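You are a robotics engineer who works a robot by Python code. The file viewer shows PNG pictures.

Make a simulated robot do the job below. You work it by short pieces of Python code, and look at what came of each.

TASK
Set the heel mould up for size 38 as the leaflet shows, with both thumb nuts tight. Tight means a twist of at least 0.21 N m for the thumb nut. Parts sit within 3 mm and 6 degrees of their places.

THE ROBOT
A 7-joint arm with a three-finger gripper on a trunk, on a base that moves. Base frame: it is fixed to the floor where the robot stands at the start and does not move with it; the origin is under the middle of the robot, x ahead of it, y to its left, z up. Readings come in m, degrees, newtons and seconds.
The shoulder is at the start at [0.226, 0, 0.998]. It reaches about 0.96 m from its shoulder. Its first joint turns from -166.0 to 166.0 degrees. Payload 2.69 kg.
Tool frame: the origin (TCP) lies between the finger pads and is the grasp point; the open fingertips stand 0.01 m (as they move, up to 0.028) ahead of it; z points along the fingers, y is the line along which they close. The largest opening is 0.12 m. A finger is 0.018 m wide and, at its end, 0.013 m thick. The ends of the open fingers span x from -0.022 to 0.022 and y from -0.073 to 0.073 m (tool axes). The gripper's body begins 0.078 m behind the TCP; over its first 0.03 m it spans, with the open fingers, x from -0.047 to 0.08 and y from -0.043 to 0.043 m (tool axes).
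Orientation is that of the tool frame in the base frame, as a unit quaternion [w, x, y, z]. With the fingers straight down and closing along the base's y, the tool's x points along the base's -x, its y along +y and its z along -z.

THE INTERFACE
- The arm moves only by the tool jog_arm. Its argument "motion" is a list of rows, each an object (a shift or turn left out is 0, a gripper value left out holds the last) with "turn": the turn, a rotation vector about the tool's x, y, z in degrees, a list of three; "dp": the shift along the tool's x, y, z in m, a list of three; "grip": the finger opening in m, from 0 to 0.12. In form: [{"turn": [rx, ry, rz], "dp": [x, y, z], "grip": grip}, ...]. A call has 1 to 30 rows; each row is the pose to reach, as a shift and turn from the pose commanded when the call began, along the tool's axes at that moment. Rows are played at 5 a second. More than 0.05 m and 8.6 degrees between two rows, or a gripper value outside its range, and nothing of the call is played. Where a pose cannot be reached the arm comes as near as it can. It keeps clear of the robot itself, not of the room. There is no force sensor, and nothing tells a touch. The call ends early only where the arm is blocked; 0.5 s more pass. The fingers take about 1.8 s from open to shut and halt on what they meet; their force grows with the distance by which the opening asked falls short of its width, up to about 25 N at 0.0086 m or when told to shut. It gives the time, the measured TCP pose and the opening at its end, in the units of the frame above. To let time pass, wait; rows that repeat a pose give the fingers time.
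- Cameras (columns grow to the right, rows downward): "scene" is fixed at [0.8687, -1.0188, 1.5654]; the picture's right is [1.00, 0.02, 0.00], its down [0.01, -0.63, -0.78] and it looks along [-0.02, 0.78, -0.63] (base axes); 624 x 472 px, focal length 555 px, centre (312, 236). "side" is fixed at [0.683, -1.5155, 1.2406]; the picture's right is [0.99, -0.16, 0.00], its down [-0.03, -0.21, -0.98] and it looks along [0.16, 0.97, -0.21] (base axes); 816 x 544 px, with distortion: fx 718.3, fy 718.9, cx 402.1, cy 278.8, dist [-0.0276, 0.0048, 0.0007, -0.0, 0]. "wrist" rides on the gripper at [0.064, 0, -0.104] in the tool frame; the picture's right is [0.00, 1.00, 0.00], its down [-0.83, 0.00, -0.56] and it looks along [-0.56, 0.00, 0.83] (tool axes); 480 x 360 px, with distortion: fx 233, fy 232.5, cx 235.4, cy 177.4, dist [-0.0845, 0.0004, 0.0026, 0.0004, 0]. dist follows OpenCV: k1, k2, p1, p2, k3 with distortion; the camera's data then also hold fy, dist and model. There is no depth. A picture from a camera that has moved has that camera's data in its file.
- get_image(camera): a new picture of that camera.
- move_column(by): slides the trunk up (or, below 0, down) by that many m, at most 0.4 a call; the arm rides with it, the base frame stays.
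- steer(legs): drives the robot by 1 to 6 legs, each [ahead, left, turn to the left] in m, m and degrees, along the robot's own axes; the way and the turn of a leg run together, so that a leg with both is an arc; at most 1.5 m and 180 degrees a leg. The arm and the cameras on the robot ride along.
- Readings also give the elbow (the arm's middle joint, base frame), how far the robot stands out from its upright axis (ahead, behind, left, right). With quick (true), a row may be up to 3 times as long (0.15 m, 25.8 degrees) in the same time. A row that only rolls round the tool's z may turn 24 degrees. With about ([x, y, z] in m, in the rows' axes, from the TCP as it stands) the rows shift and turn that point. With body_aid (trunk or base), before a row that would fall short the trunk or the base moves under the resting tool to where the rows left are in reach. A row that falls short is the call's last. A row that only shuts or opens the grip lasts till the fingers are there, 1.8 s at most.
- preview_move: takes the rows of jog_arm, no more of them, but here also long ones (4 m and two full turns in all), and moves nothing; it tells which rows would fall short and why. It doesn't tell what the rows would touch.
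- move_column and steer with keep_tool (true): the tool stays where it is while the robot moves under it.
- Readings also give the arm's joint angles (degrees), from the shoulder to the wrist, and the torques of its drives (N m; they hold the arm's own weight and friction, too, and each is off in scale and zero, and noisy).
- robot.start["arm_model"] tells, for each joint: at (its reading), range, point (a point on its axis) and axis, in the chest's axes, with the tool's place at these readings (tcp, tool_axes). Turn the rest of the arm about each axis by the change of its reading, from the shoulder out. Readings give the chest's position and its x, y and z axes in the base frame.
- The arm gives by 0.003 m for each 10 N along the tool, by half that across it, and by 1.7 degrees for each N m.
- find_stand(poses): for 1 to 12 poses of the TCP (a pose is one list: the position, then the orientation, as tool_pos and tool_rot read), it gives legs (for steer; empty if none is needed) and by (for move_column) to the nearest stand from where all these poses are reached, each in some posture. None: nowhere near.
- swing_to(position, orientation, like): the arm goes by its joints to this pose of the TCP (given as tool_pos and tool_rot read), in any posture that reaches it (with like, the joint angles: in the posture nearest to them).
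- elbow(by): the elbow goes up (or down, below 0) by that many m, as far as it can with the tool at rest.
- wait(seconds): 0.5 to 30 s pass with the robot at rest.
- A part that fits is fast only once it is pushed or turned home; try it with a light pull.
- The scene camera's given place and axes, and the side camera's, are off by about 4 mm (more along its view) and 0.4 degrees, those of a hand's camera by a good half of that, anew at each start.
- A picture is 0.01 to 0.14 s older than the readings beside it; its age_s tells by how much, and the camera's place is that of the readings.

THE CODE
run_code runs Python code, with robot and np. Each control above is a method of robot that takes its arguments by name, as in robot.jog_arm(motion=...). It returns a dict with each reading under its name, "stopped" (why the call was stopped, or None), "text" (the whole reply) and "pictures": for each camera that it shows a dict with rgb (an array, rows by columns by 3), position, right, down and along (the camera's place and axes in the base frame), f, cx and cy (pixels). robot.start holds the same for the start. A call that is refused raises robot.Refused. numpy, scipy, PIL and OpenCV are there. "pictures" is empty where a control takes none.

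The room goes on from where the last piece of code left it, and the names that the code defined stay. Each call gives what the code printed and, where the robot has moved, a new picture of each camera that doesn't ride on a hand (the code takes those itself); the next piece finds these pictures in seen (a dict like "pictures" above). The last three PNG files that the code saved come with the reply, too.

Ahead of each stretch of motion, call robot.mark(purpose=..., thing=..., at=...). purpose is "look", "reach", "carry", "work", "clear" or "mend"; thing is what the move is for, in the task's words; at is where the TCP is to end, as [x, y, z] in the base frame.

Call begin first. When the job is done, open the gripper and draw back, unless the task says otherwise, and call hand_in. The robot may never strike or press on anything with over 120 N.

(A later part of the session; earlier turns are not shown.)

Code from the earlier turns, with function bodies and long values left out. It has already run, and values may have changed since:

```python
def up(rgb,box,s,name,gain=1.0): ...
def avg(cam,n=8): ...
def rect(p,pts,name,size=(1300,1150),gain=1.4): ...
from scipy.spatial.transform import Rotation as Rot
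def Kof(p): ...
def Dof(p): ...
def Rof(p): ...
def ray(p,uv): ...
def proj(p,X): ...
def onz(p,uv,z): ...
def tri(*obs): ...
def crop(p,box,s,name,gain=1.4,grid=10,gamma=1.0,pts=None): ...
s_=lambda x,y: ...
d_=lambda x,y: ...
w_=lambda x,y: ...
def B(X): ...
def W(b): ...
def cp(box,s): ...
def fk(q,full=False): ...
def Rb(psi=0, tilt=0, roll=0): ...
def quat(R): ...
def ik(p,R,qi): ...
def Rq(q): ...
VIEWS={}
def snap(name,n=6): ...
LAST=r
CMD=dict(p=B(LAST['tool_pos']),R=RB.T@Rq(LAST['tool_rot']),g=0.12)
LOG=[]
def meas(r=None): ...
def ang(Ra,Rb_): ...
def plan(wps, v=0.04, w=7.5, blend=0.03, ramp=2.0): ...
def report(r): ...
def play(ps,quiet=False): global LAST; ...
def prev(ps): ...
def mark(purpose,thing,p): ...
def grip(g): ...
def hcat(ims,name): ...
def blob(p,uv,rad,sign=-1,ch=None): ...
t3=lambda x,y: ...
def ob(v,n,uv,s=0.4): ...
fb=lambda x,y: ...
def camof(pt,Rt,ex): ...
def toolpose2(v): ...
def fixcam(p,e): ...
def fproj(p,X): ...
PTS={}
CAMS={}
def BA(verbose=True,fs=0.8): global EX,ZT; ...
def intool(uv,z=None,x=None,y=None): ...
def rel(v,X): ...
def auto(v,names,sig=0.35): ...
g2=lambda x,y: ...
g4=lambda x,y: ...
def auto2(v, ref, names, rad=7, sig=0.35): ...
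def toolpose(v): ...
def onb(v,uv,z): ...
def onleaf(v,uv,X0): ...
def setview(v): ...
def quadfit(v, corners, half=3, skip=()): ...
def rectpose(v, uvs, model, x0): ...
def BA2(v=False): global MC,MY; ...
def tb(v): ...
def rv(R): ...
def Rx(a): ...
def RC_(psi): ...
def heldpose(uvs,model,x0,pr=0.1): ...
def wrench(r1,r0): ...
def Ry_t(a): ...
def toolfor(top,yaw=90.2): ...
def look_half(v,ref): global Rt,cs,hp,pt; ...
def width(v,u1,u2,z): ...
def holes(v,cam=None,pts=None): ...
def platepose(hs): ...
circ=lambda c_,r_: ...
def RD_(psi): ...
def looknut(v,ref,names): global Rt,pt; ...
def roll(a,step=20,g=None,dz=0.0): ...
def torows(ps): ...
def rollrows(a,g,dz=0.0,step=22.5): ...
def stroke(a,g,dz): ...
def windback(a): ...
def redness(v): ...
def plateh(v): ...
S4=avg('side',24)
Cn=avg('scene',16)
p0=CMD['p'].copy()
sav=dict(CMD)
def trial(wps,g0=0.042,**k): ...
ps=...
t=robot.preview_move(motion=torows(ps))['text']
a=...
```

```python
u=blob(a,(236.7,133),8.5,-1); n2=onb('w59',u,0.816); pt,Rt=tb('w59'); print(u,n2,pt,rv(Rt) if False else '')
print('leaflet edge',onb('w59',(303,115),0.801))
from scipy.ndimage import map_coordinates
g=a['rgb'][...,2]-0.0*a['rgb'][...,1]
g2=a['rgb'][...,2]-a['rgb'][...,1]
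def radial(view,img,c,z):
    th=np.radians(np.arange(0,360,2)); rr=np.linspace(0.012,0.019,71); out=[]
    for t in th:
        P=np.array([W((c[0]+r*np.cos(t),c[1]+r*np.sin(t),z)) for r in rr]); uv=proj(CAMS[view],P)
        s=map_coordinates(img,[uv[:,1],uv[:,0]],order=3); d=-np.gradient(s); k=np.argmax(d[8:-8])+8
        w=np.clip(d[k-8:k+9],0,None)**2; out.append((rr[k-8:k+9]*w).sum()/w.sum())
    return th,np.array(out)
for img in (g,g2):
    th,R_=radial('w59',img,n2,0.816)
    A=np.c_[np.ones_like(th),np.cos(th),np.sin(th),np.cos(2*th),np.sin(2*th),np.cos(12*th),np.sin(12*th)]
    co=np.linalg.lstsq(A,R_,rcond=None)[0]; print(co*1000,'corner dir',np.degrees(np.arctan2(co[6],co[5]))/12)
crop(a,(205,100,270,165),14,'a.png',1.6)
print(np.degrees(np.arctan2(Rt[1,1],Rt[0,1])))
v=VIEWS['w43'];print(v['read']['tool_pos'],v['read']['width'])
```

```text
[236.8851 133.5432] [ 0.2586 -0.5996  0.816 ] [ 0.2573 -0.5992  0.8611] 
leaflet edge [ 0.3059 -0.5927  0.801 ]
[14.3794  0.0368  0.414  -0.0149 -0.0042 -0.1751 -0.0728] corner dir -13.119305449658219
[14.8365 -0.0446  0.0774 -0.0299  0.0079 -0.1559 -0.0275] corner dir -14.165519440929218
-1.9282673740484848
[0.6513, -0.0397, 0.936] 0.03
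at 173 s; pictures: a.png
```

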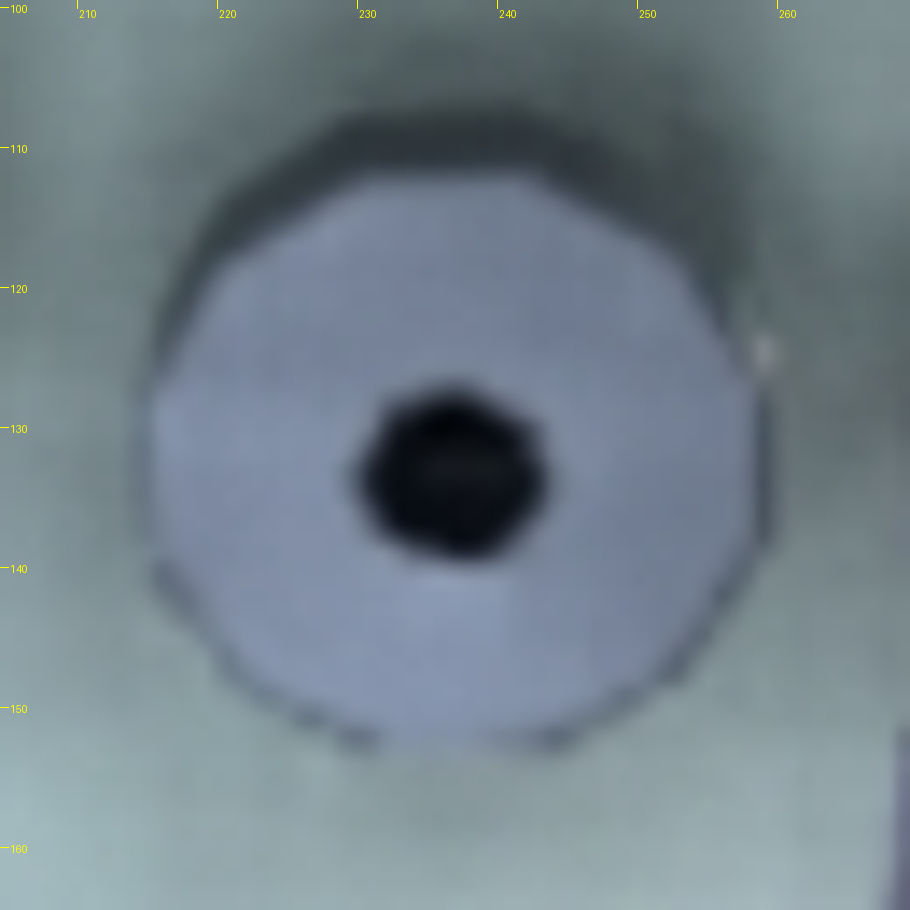

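```python
for k in ('w38','w39','w40','w41','w42','w43','w44'):
    if k in VIEWS: v=VIEWS[k];print(k,v['read']['time'],B(v['read']['tool_pos']),v['read']['width'])
hcat([crop(VIEWS[k],(195,95,275,185),6,None,1.4) for k in ('w40','w41','w59')],'a.png')
```

```text
w38 93.8 [ 0.0027 -0.0108  0.9574] 0.0187
w39 95.8 [ 0.0008 -0.0116  0.9258] 0.0184
w40 100.6 [0.0366 0.2115 0.8608] 0.0431
w41 102.4 [0.0357 0.2124 0.834 ] 0.03
w42 106.2 [0.0013 0.0878 0.9516] 0.03
w43 107.4 [0.0029 0.0873 0.936 ] 0.03
w44 107.8 [0.0029 0.0873 0.9359] 0.03
at 173 s; pictures: a.png
```

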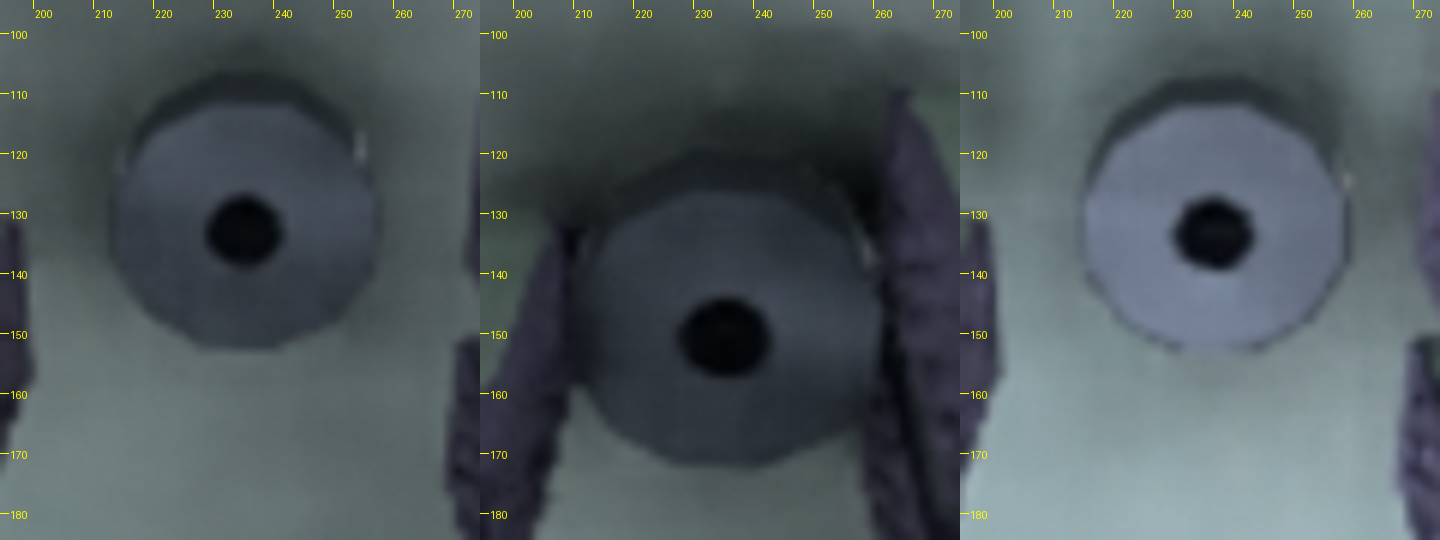

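```python
off=pt-CMD['p']; tgt=np.array([n2[0],n2[1],0.8338])-off; print(tgt)
mark('reach','right thumb nut',tgt)
ps=plan([(tgt,RD_(270),0.040)],v=0.015,ramp=1.5); ps.append((tgt,RD_(270),0.026))
r=play(ps)
a=snap('w60'); setview('w60'); u=blob(a,(235.5,151),9.5,-1); print(u,blob(VIEWS['w41'],(235.5,151),9.5,-1),tb('w60')[0])
hcat([crop(VIEWS[k],(175,95,295,205),6,None,1.4) for k in ('w41','w60')],'a.png')
```

```text
[ 0.2593 -0.6014  0.8347]
t 174.3 stop None pos [ 0.2593 -0.6015  0.8329] err mm [ 0.  -0.2 -1.8] rot err [ 0.26 -0.04 -0.21] w 0.0296 
  q [16.4, 100.8, 98.8, 51.5, 76.3, 89.9, -155.9] tau [0.24, 24.34, -6.73, -1.48, 0.15, -0.02, 0.07] chest z 0.9983
[235.2278 149.4849] [235.3492 151.0595] [ 0.2591 -0.6015  0.8329]
at 174 s; pictures: scene, side, a.png
```

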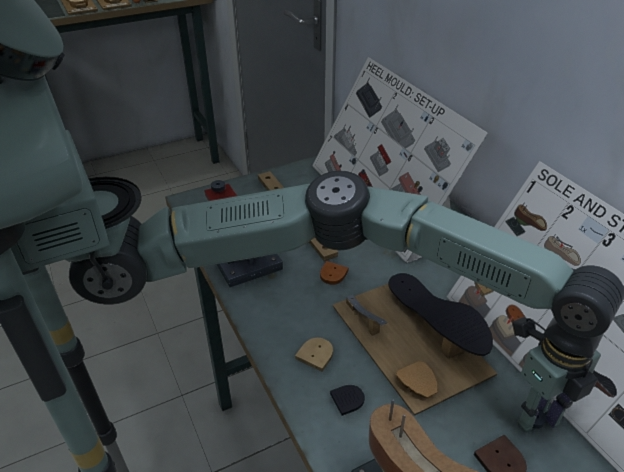

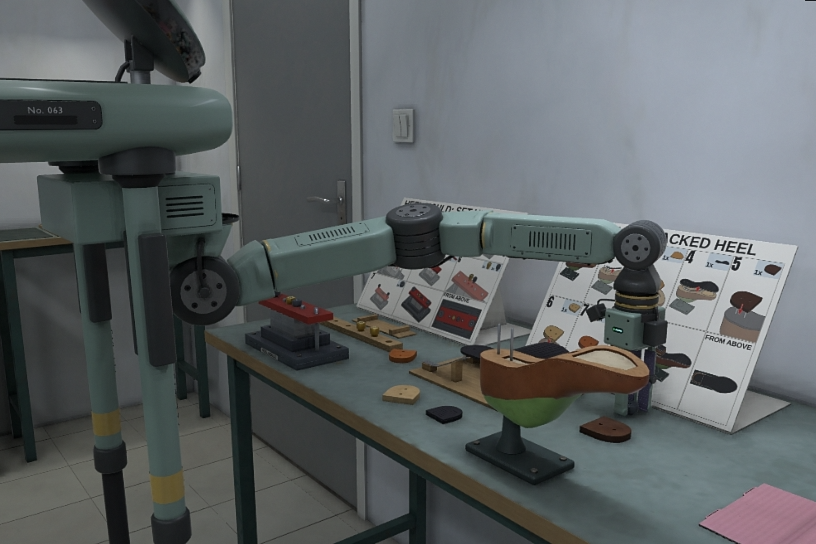

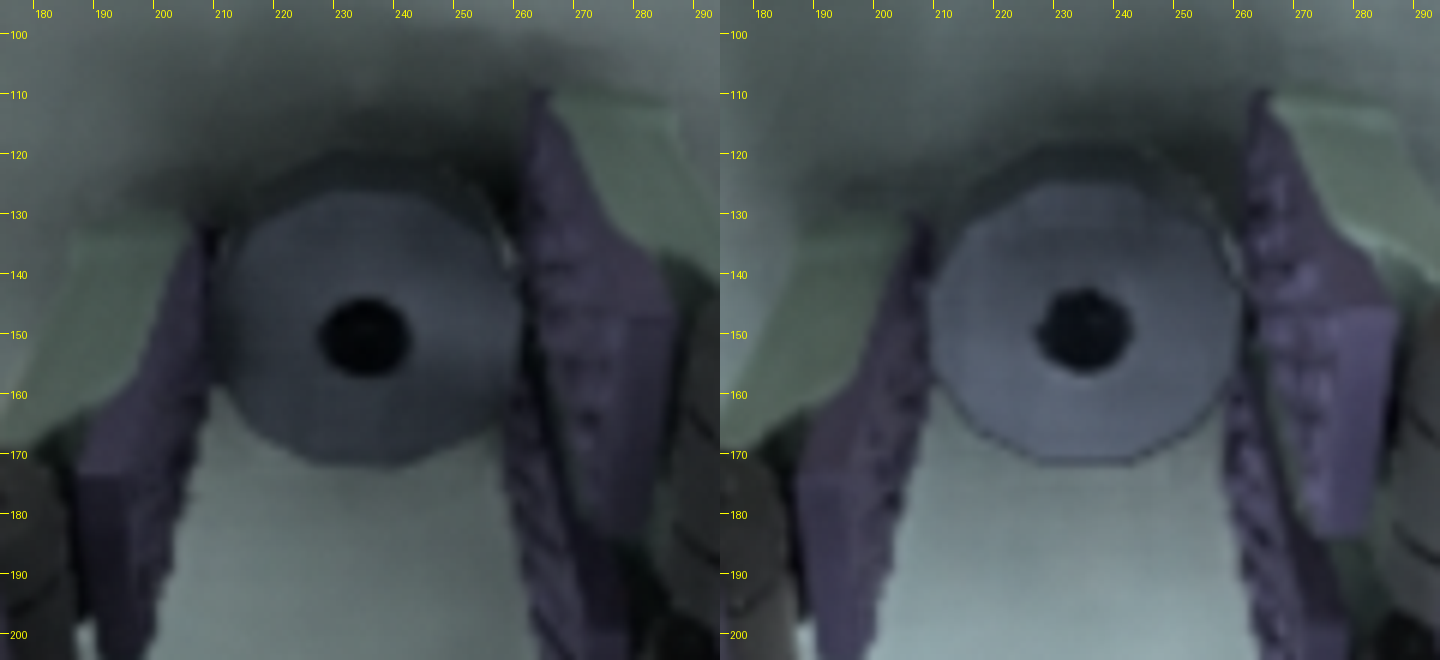

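```python
nt=intool(u,z=0.0169); print(nt, intool((235.35,151.06),z=0.018))
p0=CMD['p'].copy(); Rg=RD_(290)
st=B(PTS['stR']) if PTS['stR'][0]>0.3 else PTS['stR']; print(st)
hov=np.array([st[0],st[1],0.9515])-Rg@np.array([nt[0],nt[1],0])-np.array([0.0004,0.0006,0])
ps=plan([(p0+[-0.004,0,0.125],None,None,0.035),((0.12,-0.16,0.965),RD_(280),None,0.047),((hov[0],hov[1],0.965),Rg,None,0.035),(hov,None,None,0.012)],blend=0.055)
t=robot.preview_move(motion=torows(ps))['text']; print(len(ps),t)
if 'every row' in t:
    mark('carry','right thumb nut',(hov[0],hov[1],0.935))
    r=play(ps)
    a=snap('w61'); setview('w61')
    names=['scFL','scFR','scBL','scBR','stL','stR','rh0','rh1','rh2','b1','b2','or1','or2']
    uv=proj(CAMS['w61'],np.array([PTS[n] if PTS[n][0]>0.3 else W(PTS[n]) for n in names])); print(dict(zip(names,uv.round(1).tolist())))
    crop(a,(0,0,480,360),3,'a.png',1.2,pts=uv)
```

```text
[0.002  0.0002 0.0169] [0.0004 0.0002 0.018 ]
[ 0.002  -0.0837  0.9073]
20 every row is in reach
t 178.9 stop None pos [ 0.0023 -0.0856  0.9504] err mm [ 0.2  0.6 -1.1] rot err [0.1  0.   0.22] w 0.0296 
  q [-91.6, 107.9, 58.1, 137.9, 54.3, 96.3, -162.6] tau [0.59, 10.75, -5.84, -5.18, 0.16, 0.0, 0.08] chest z 0.9972
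{'scFL': [263.7, -124.5], 'scFR': [189.2, 90.7], 'scBL': [370.0, -84.1], 'scBR': [272.9, 121.3], 'stL': [316.5, -38.6], 'stR': [234.9, 131.9], 'rh0': [320.2, 97.4], 'rh1': [452.6, -23.0], 'rh2': [465.1, -12.6], 'b1': [425.4, 80.1], 'b2': [393.9, 125.3], 'or1': [303.2, 196.5], 'or2': [321.2, 192.0]}
at 179 s; pictures: scene, side, a.png
```

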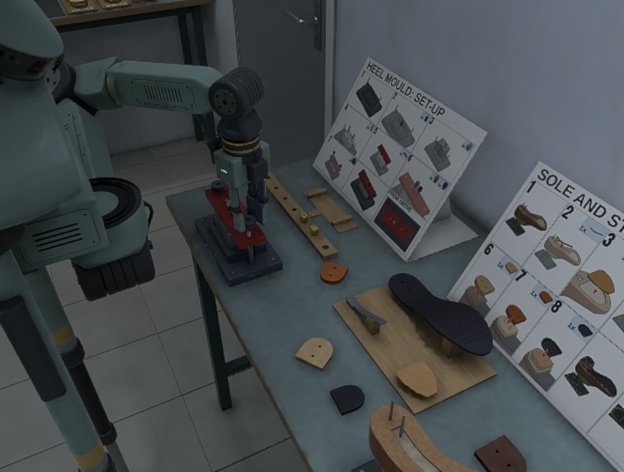

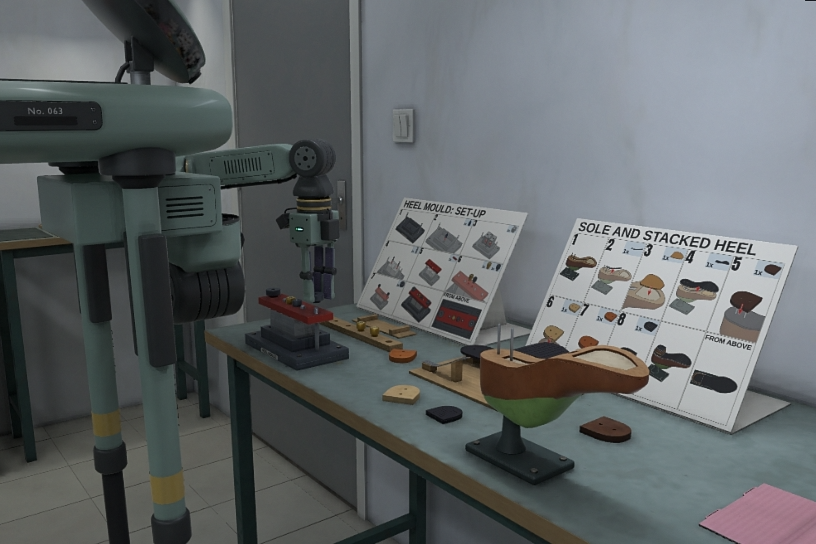

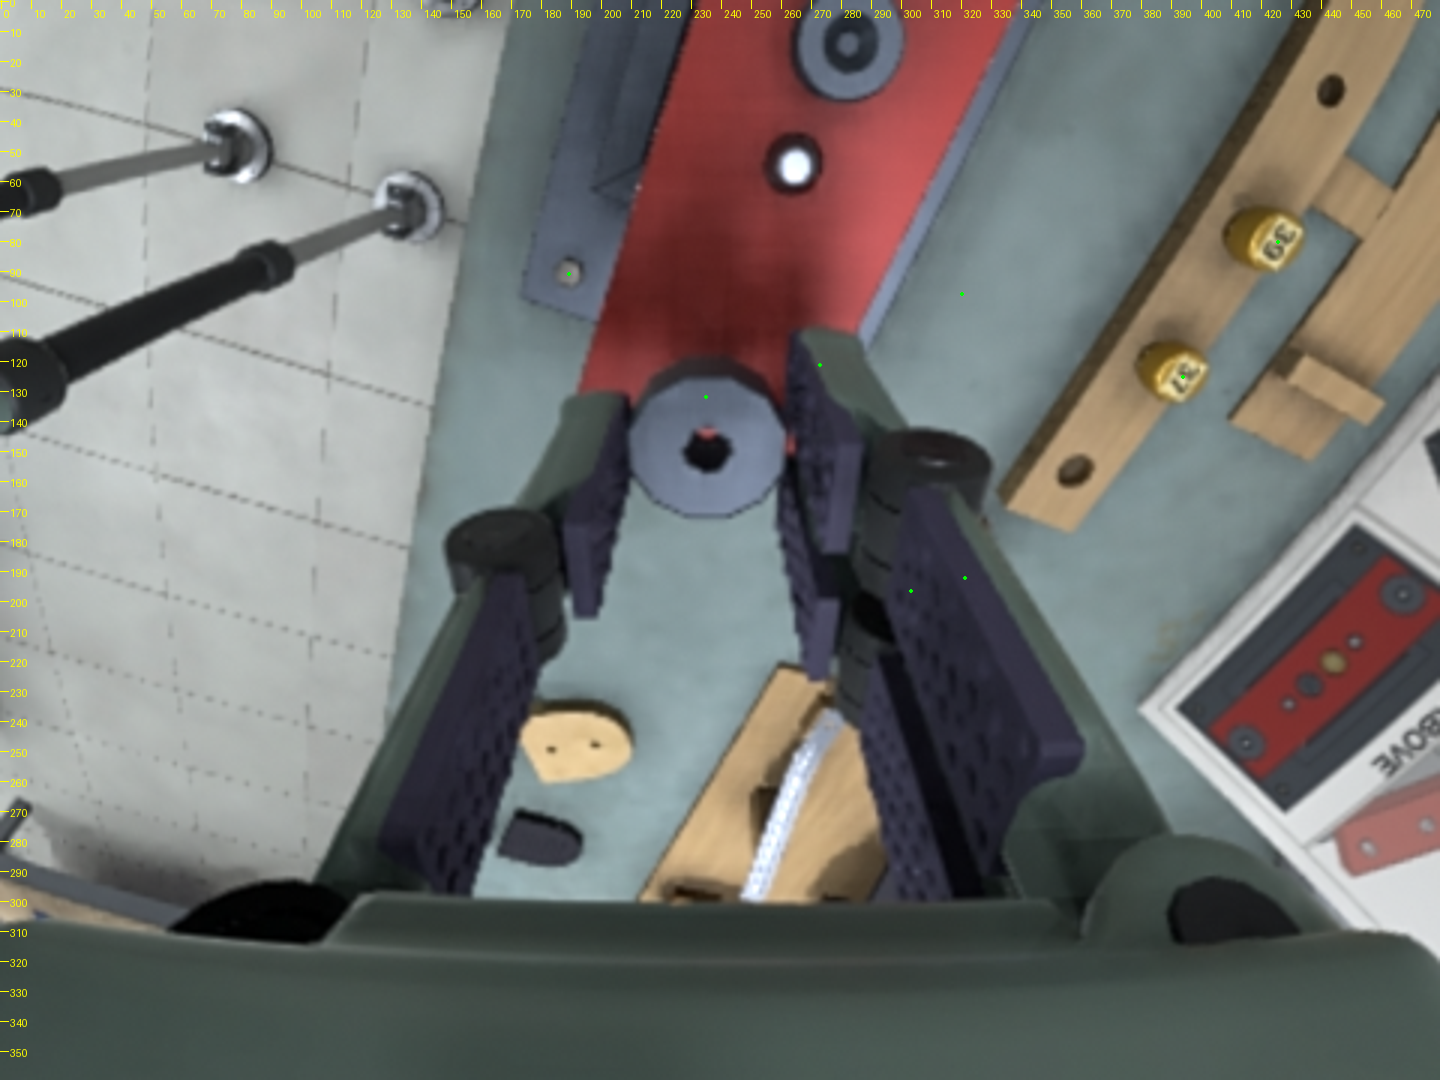

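```python
print({k:B(v).round(4).tolist() for k,v in PTS.items()})
hcat([crop(a,(175,75,205,105),12,None,1.5,pts=uv),crop(a,(405,62,440,97),10,None,1.2,pts=uv),crop(a,(375,108,410,143),10,None,1.2,pts=uv),crop(a,(245,0,305,70),6,None,1.2)],'a.png')
print('dowel',onb('w61',blob(a,(264.5,55),7,1),0.901),'core',onb('w61',(282.5,14.7),0.903))
u2=blob(a,(235.3,149.5),9.5,-1,ch=2); print(u2)
```

```text
{'dark': [-0.3853, 0.3998, 0.8314], 'dw1': [-0.3384, 0.4886, 0.8424], 'dw2': [-0.3619, 0.4444, 0.843], 'h1hole': [-0.6314, 0.2518, 0.8591], 'h2hole': [-0.3361, -0.0044, 0.8595], 'hole': [-0.5507, 0.4309, 0.8216], 'nut1': [-0.42, 0.5994, 0.816], 'or1': [-0.5185, 0.2137, 0.8106], 'or2': [-0.4951, 0.2181, 0.8107], 'pin': [-0.3151, 0.533, 0.8248], 'pintip': [-0.3147, 0.533, 0.8404], 'pl0': [-0.2836, 0.4208, 0.8276], 'pl1': [-0.3071, 0.3767, 0.8276], 'pl2': [-0.3179, 0.3563, 0.8274], 'pl3': [-0.3302, 0.3333, 0.8275], 'pl4': [-0.341, 0.3129, 0.8275], 'pl5': [-0.3645, 0.2687, 0.8274], 'scBL': [-0.4673, 0.4932, 0.8242], 'scBR': [-0.5554, 0.3276, 0.8244], 'scFL': [-0.5452, 0.5341, 0.825], 'scFR': [-0.6326, 0.3686, 0.8239], 'stL': [-0.5094, 0.5072, 0.9068], 'stR': [-0.5901, 0.3554, 0.9073], 'piBR': [-0.5479, 0.3694, 0.8445], 'piFL': [-0.5519, 0.4936, 0.8419], 'piFR': [-0.6027, 0.3985, 0.8437], 'poBL': [-0.4838, 0.4681, 0.846], 'poBR': [-0.5431, 0.3547, 0.8437], 'poFL': [-0.5565, 0.5079, 0.8414], 'poFR': [-0.6171, 0.3939, 0.8424], 'b3': [-0.4558, 0.268, 0.8312], 'b1': [-0.4085, 0.3565, 0.8312], 'b2': [-0.4321, 0.3126, 0.8318], 'rh0': [-0.3147, 0.5324, 0.814], 'rh1': [-0.3383, 0.4883, 0.8139], 'rh2': [-0.3616, 0.4441, 0.8137]}
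dowel [ 0.0021 -0.0345  0.901 ] core [ 0.0024 -0.0119  0.903 ]
[235.2611 150.045 ]
at 179 s; pictures: a.png
```

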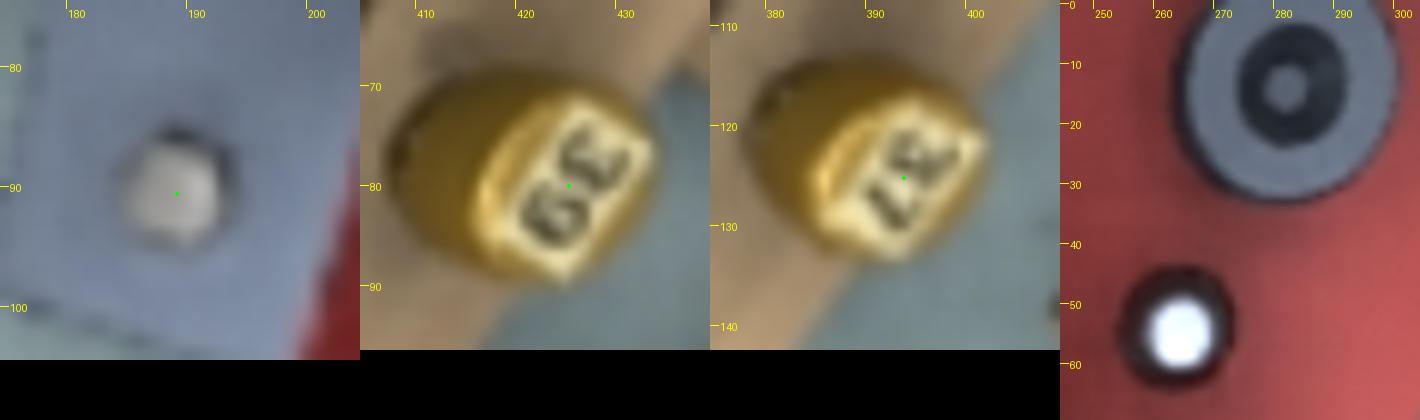

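```python
tgt=np.array([CMD['p'][0]+0.0001,CMD['p'][1]-0.0001,0.9326])
mark('carry','right thumb nut',tgt)
r0=LAST
r=play(plan([(tgt,None,None)],v=0.006,ramp=1.5))
a=snap('w62'); setview('w62'); print(tb('w62')[0]); print(wrench(r,r0))
hcat([crop(VIEWS[k],(195,105,275,185),6,None,1.4) for k in ('w44','w61','w62')],'a.png')
Sx=avg('side',12); crop(Sx,(285,275,345,335),12,'b.png',2.0)
```

```text
t 180.0 stop None pos [ 0.0022 -0.0858  0.9344] err mm [-0.   0.5  1.8] rot err [ 0.01 -0.07  0.22] w 0.0296 
  q [-91.8, 107.2, 60.4, 139.7, 56.5, 94.6, -163.0] tau [-0.06, 9.65, -4.32, -3.05, 0.07, 0.0, 0.15] chest z 0.9974
[ 0.0027 -0.0849  0.9338]
(array([ 4.4713, -1.9876,  8.1188]), array([0.5213, 0.9877, 0.0725]))
at 180 s; pictures: scene, side, a.png, b.png
```

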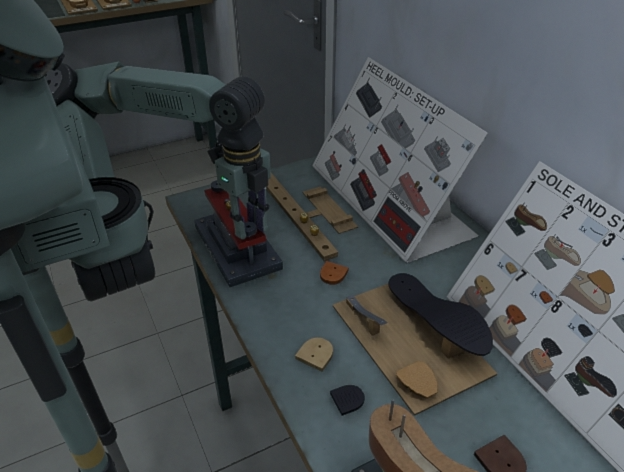

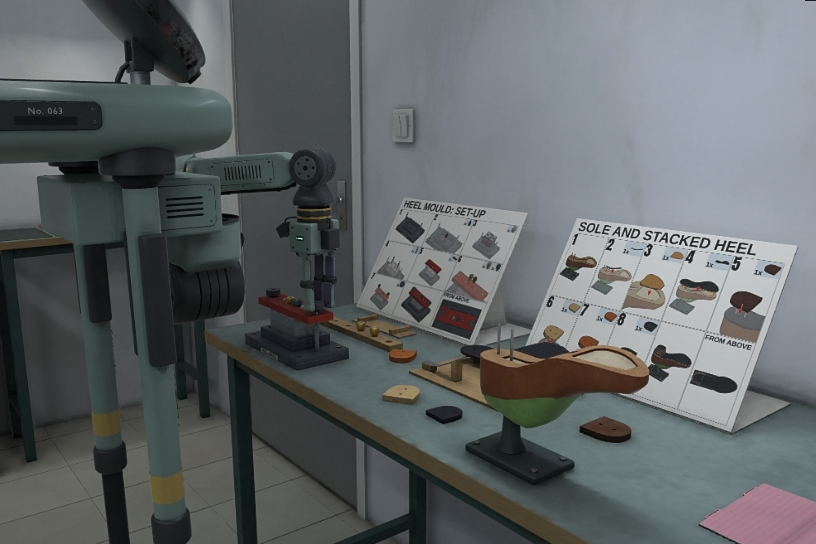

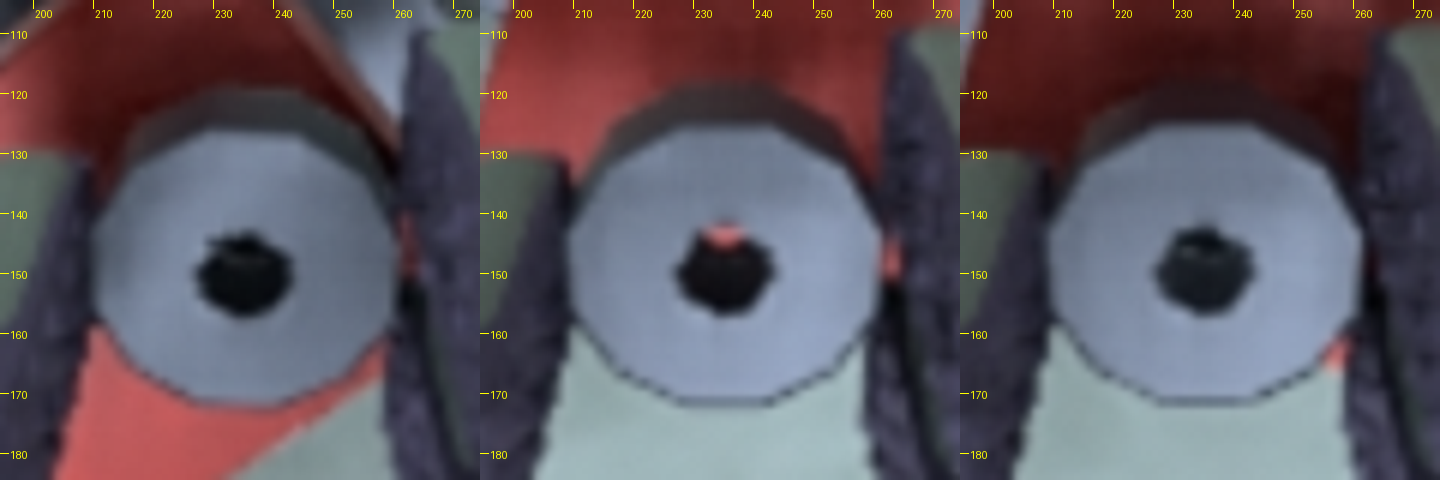

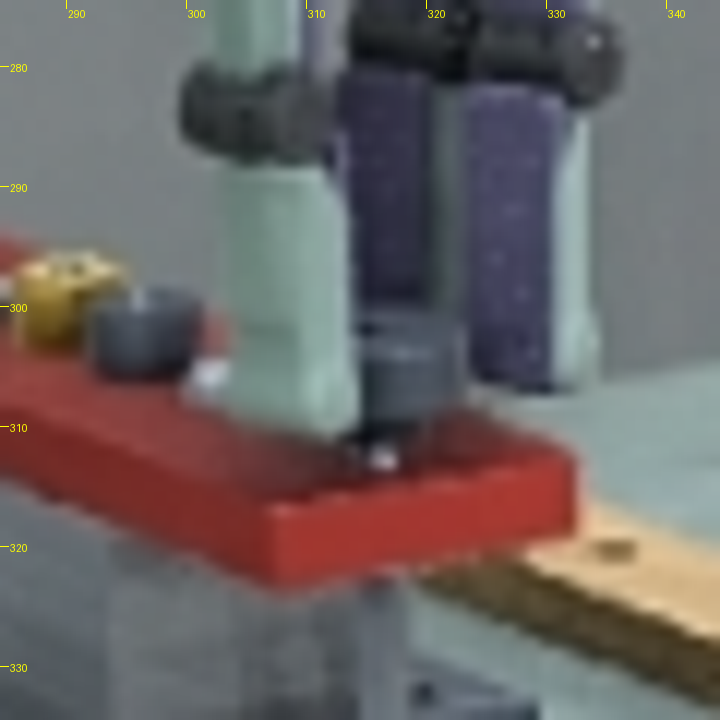

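```python
c=np.array([0.0018,0.0002,0.0])
rows=torows(rollrows(330,0.026,0.0))
mark('work','right thumb nut',CMD['p'])
R0=CMD['R'].copy(); pc=CMD['p']+R0@c
try:
    r=robot.jog_arm(motion=rows,about=c.tolist()); LAST=r
    R1=R0@Rot.from_euler('z',330,degrees=True).as_matrix()
    CMD.update(p=pc-R1@c,R=R1,g=0.026); LOG.append((dict(CMD),{k:v for k,v in r.items() if k!='pictures'})); report(r)
    TOT2=330
    a=snap('w63'); setview('w63'); print(tb('w63')[0],pc)
    hcat([crop(VIEWS[k],(195,105,275,185),6,None,1.6) for k in ('w46','w62','w63')],'a.png')
except robot.Refused as e:
    print('refused',e)
```

```text
t 183.6 stop None pos [ 0.0024 -0.0849  0.933 ] err mm [-0.7  1.   0.4] rot err [ 0.23  0.19 -0.13] w 0.0296 
  q [-85.7, 97.0, 58.2, 139.8, 60.4, 104.3, 161.1] tau [0.67, 11.61, -6.34, -3.72, 0.45, 0.1, 0.12] chest z 1.0014
[ 0.0032 -0.0848  0.9327] [ 0.0018 -0.0845  0.9326]
at 184 s; pictures: scene, side, a.png
```

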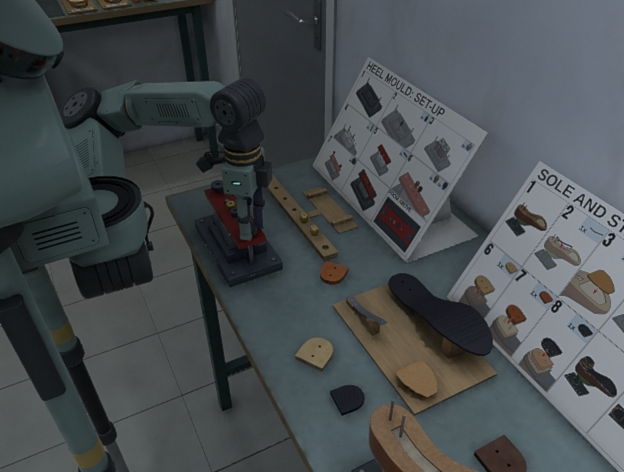

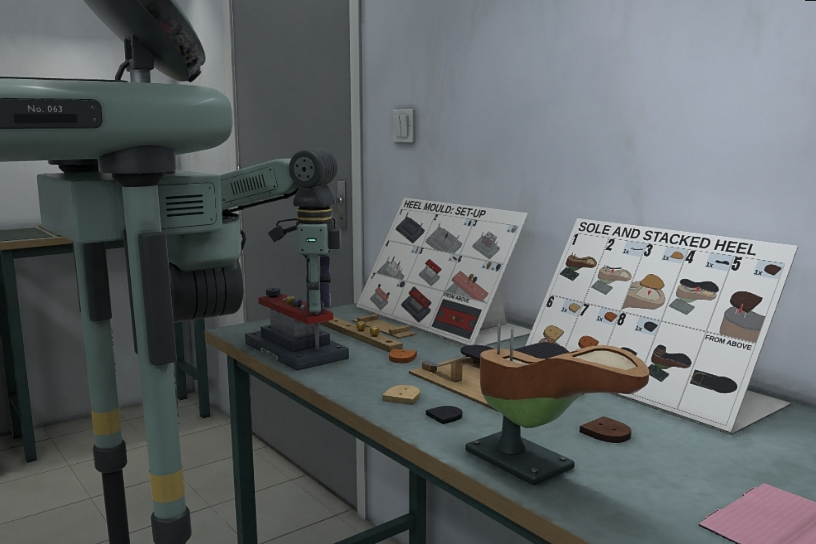

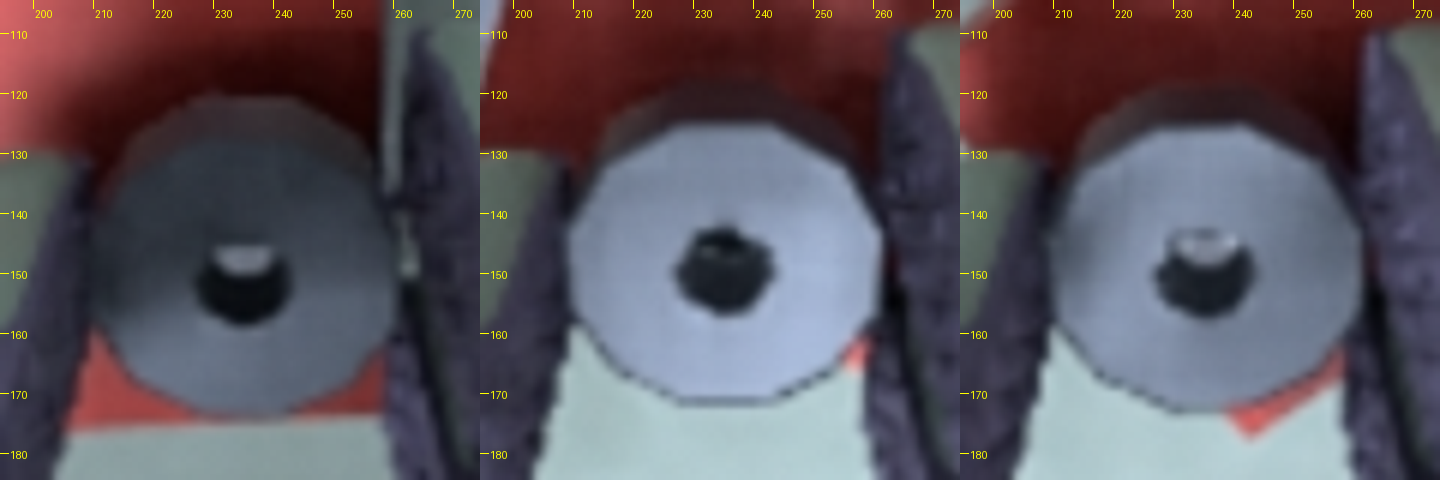

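```python
mark('work','right thumb nut',pc+[0,0,-0.0036])
p0=CMD['p'].copy(); rr=rollrows(-330,0.039); n=len(rr)
try:
    r=play([(p0,CMD['R'],0.039)]+[(p0+(pc-p0)*(i+1)/n,R,g) for i,(p,R,g) in enumerate(rr)])
except robot.Refused as e:
    print('refused',e)
    r=play([(p0,CMD['R'],0.039),(pc,CMD['R'],0.039)]+[(pc,R,g) for (p,R,g) in rr])
a=snap('w64'); u=blob(a,(235.3,151),9.5,-1); print(u)
r=stroke(330,0.026,-0.0012); TOT2+=330
b=snap('w65')
ok=r['stopped'] is None and r['joint torques'][6]<0.25 and abs(r['width']-0.0297)<0.0006
if ok:
    windback(330); r=stroke(330,0.026,-0.0012); TOT2+=330; c_=snap('w66')
    hcat([crop(VIEWS[k],(195,105,275,185),6,None,1.6) for k in ('w64','w65','w66')],'a.png')
    hcat([crop(VIEWS[k],(195,105,275,185),6,None,1.6) for k in ('w47','w48','w49')],'b.png')
print(TOT2)
```

```text
t 187.6 stop None pos [ 0.0023 -0.0841  0.9328] err mm [0.6 0.5 0.2] rot err [ 0.25 -0.17  0.11] w 0.0385 
  q [-94.5, 111.4, 61.7, 139.9, 55.3, 90.4, -160.2] tau [0.09, 10.29, -5.69, -4.62, 0.12, -0.02, 0.11] chest z 0.9986
[234.3984 151.9659]
t 191.6 stop None pos [ 0.0022 -0.0849  0.9318] err mm [ 0.4 -0.4  0.4] rot err [ 0.32  0.13 -0.37] w 0.03 
  q [-85.9, 97.3, 58.2, 139.9, 60.2, 104.2, 161.5] tau [0.97, 11.56, -6.89, -5.12, 0.62, -0.62, 0.11] chest z 0.9981
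t 195.6 stop None pos [ 0.0034 -0.0847  0.9297] err mm [ 1.6 -0.2 -1.7] rot err [ 0.16 -0.25 -0.04] w 0.0383 
  q [-94.9, 111.9, 61.8, 139.8, 55.0, 89.9, -159.4] tau [0.15, 10.25, -5.59, -4.69, 0.07, -0.03, 0.11] chest z 0.9981
t 199.8 stop None pos [ 0.0012 -0.0849  0.9301] err mm [-0.5 -0.3 -0.1] rot err [-0.06 -0.03 -0.13] w 0.0298 
  q [-86.9, 97.7, 58.8, 140.4, 60.4, 102.9, 162.1] tau [0.69, 11.24, -6.38, -3.67, 0.24, 0.2, 0.16] chest z 0.999
990
at 200 s; pictures: scene, side, a.png, b.png
```

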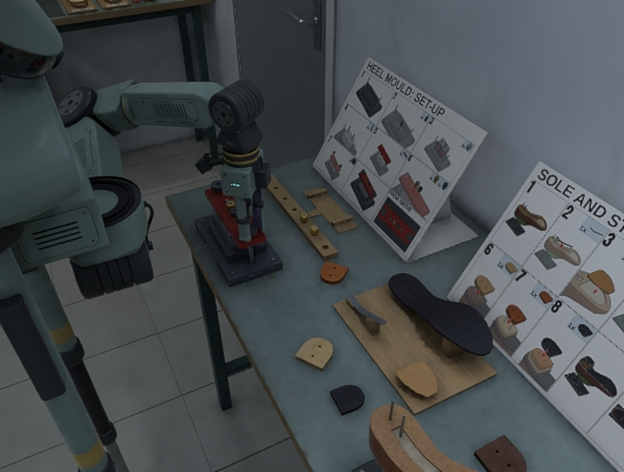

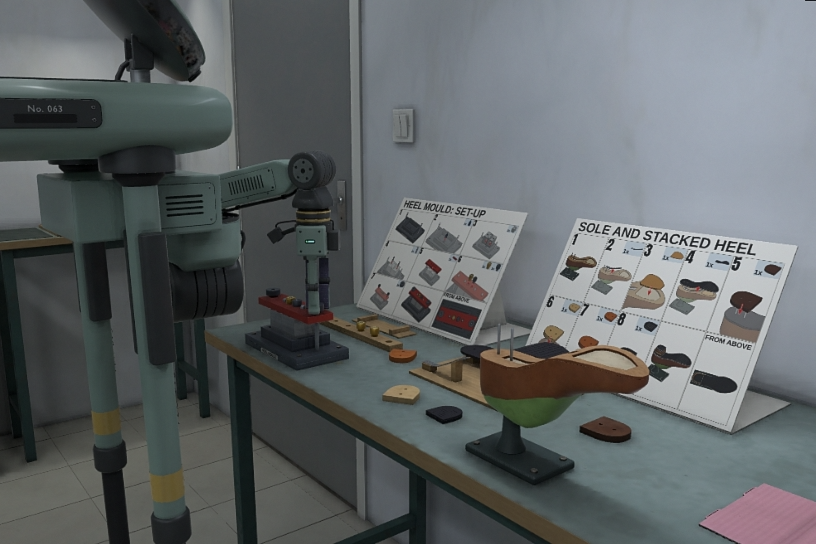

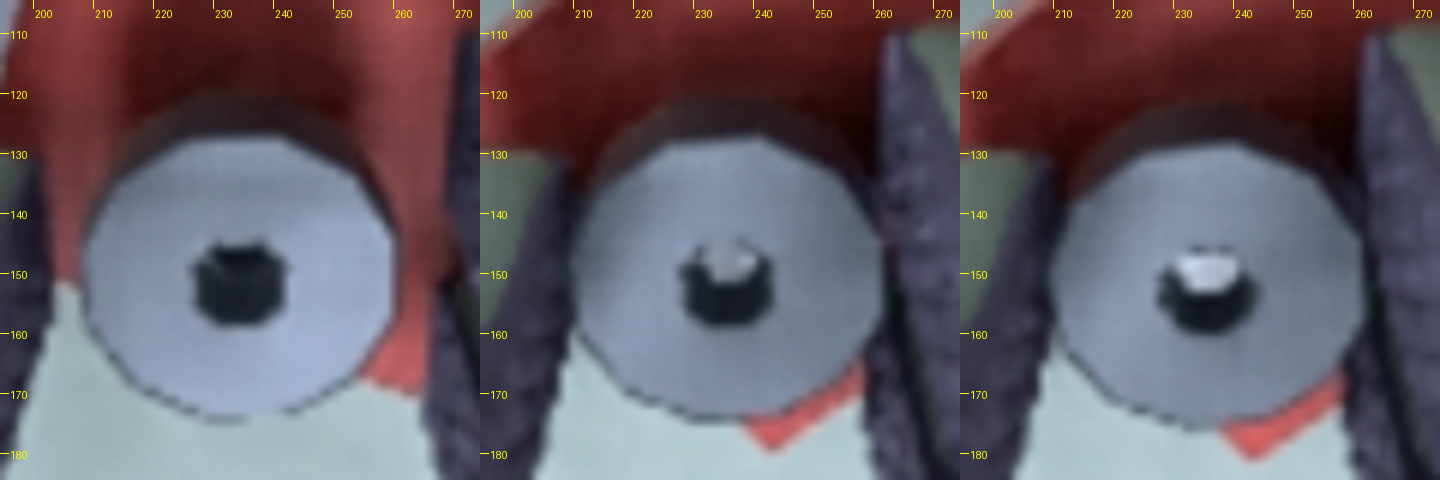

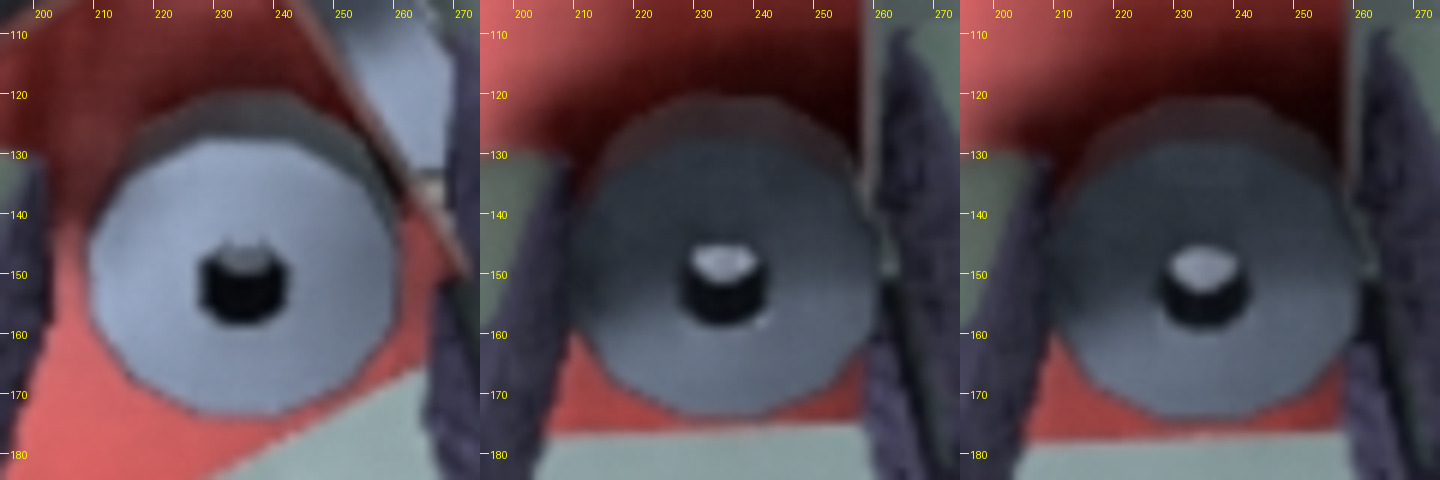

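```python
mark('work','right thumb nut',CMD['p']+[0,0,-0.0012])
windback(330); r=stroke(330,0.026,-0.0012); TOT2+=330; a=snap('w67')
S5=avg('side',24)
hcat([crop(VIEWS[k],(195,105,275,185),6,None,1.6) for k in ('w50','w67','w58')],'a.png')
hcat([crop(S4,(245,275,345,345),7,None,2.0),crop(S5,(245,275,345,345),7,None,2.0)],'b.png')
print(TOT2,plateh(S5))
```

```text
t 203.9 stop None pos [ 0.0011 -0.085   0.9301] err mm [-0.7 -0.4 -0.1] rot err [ 0.18 -0.09  0.22] w 0.0381 
  q [-94.4, 110.8, 61.9, 140.3, 55.8, 90.4, -160.6] tau [0.37, 9.9, -5.54, -4.76, 0.22, 0.03, 0.13] chest z 0.999
t 208.0 stop None pos [ 0.0009 -0.0846  0.9294] err mm [-0.8 -0.   0.4] rot err [ 0.01  0.06 -0.26] w 0.0302 
  q [-86.5, 97.5, 58.5, 140.1, 60.3, 103.5, 161.9] tau [0.68, 11.32, -6.37, -3.85, 0.29, 0.21, 0.15] chest z 0.9973
1320 (np.float64(311.4395193277251), np.float64(323.68894313250354))
at 208 s; pictures: scene, side, a.png, b.png
```

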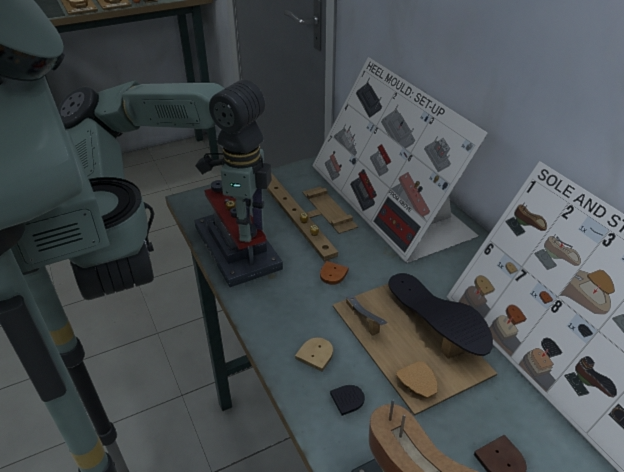

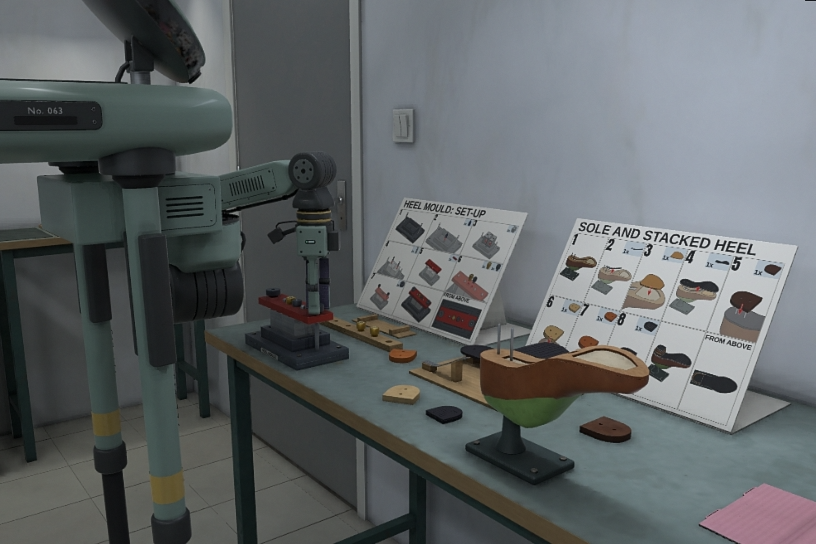

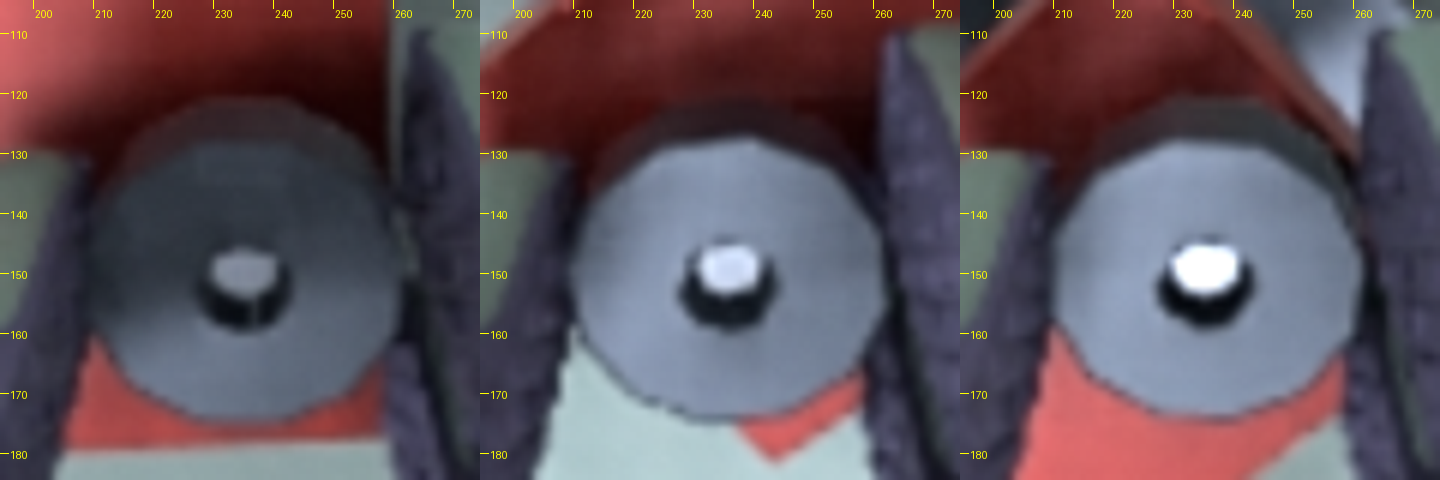

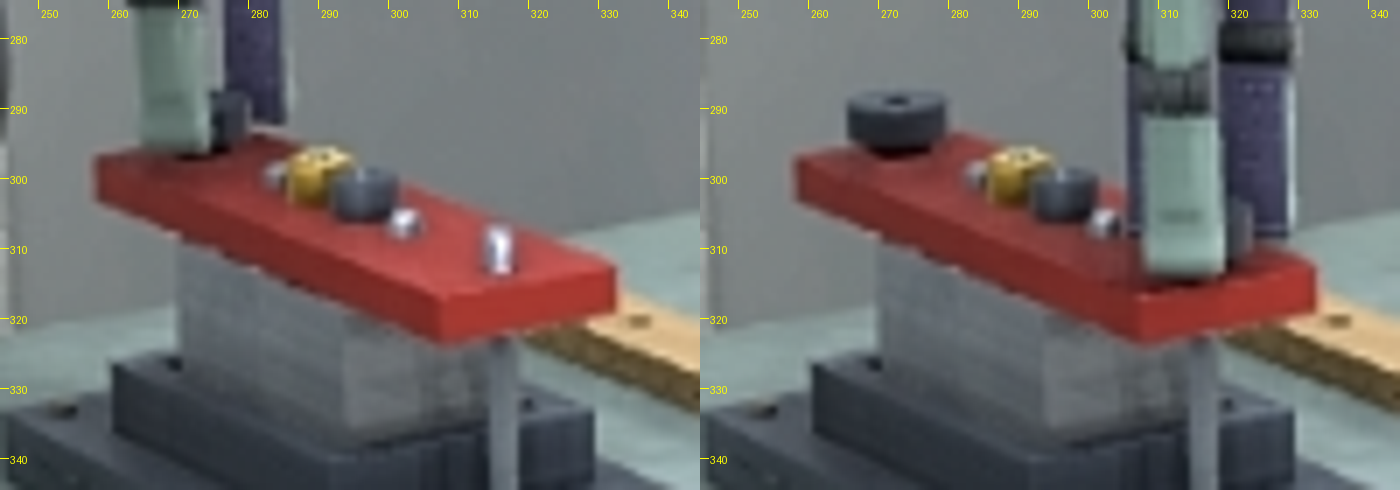

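```python
def flats(v):
    # turn of the nut's flats against the pads, degrees (+ = nut ahead, clockwise)
    vv=VIEWS[v]; img=vv['rgb'][...,2]; setview(v); pt,Rt=tb(v)
    u=blob(vv,(235.3,152),9.5,-1); 
    best=None
    th=np.radians(np.arange(0,360,2)); rr=np.linspace(0.012,0.018,61); z=pt[2]-0.018
    cc=onb(v,(235.3,152.5),z)
    for it in range(2):
        out=[];wt=[]
        for t in th:
            P=np.array([W((cc[0]+r*np.cos(t),cc[1]+r*np.sin(t),z)) for r in rr]); uv=proj(CAMS[v],P)
            s=map_coordinates(img,[uv[:,1],uv[:,0]],order=3); d=-np.gradient(s); k=np.argmax(d[8:-8])+8
            w=np.clip(d[k-8:k+9],0,None)**2+1e-9; out.append((rr[k-8:k+9]*w).sum()/w.sum()); wt.append(max(d[k],0))
        out=np.array(out);wt=np.array(wt)
        A=np.c_[np.ones_like(th),np.cos(th),np.sin(th),np.cos(2*th),np.sin(2*th),np.cos(12*th),np.sin(12*th)]
        for j in range(4):
            co=np.linalg.lstsq(A*wt[:,None],out*wt,rcond=None)[0]; res=out-A@co; wt=wt*(np.abs(res)<0.0008)
        cc=cc+[co[1],co[2],0]
    nd=np.degrees(np.arctan2(co[6],co[5]))/12+15; hd=np.degrees(np.arctan2(Rt[1,1],Rt[0,1]))
    return round((hd-nd+15)%30-15,1), round(np.hypot(co[5],co[6])*1000,2), round(nd%30,1)
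for k in ('w62','w63','w64','w65','w66','w67','w58'): print(k,flats(k))
```

```text
w62 (np.float64(0.2), np.float64(0.2), np.float64(20.0))
w63 (np.float64(-2.6), np.float64(0.24), np.float64(22.6))
w64 (np.float64(-2.8), np.float64(0.19), np.float64(22.9))
w65 (np.float64(-4.0), np.float64(0.19), np.float64(23.6))
w66 (np.float64(-7.1), np.float64(0.2), np.float64(27.0))
w67 (np.float64(-8.2), np.float64(0.2), np.float64(27.9))
w58 (np.float64(4.3), np.float64(0.2), np.float64(11.7))
at 208 s; pictures: none, as the robot has not moved
```

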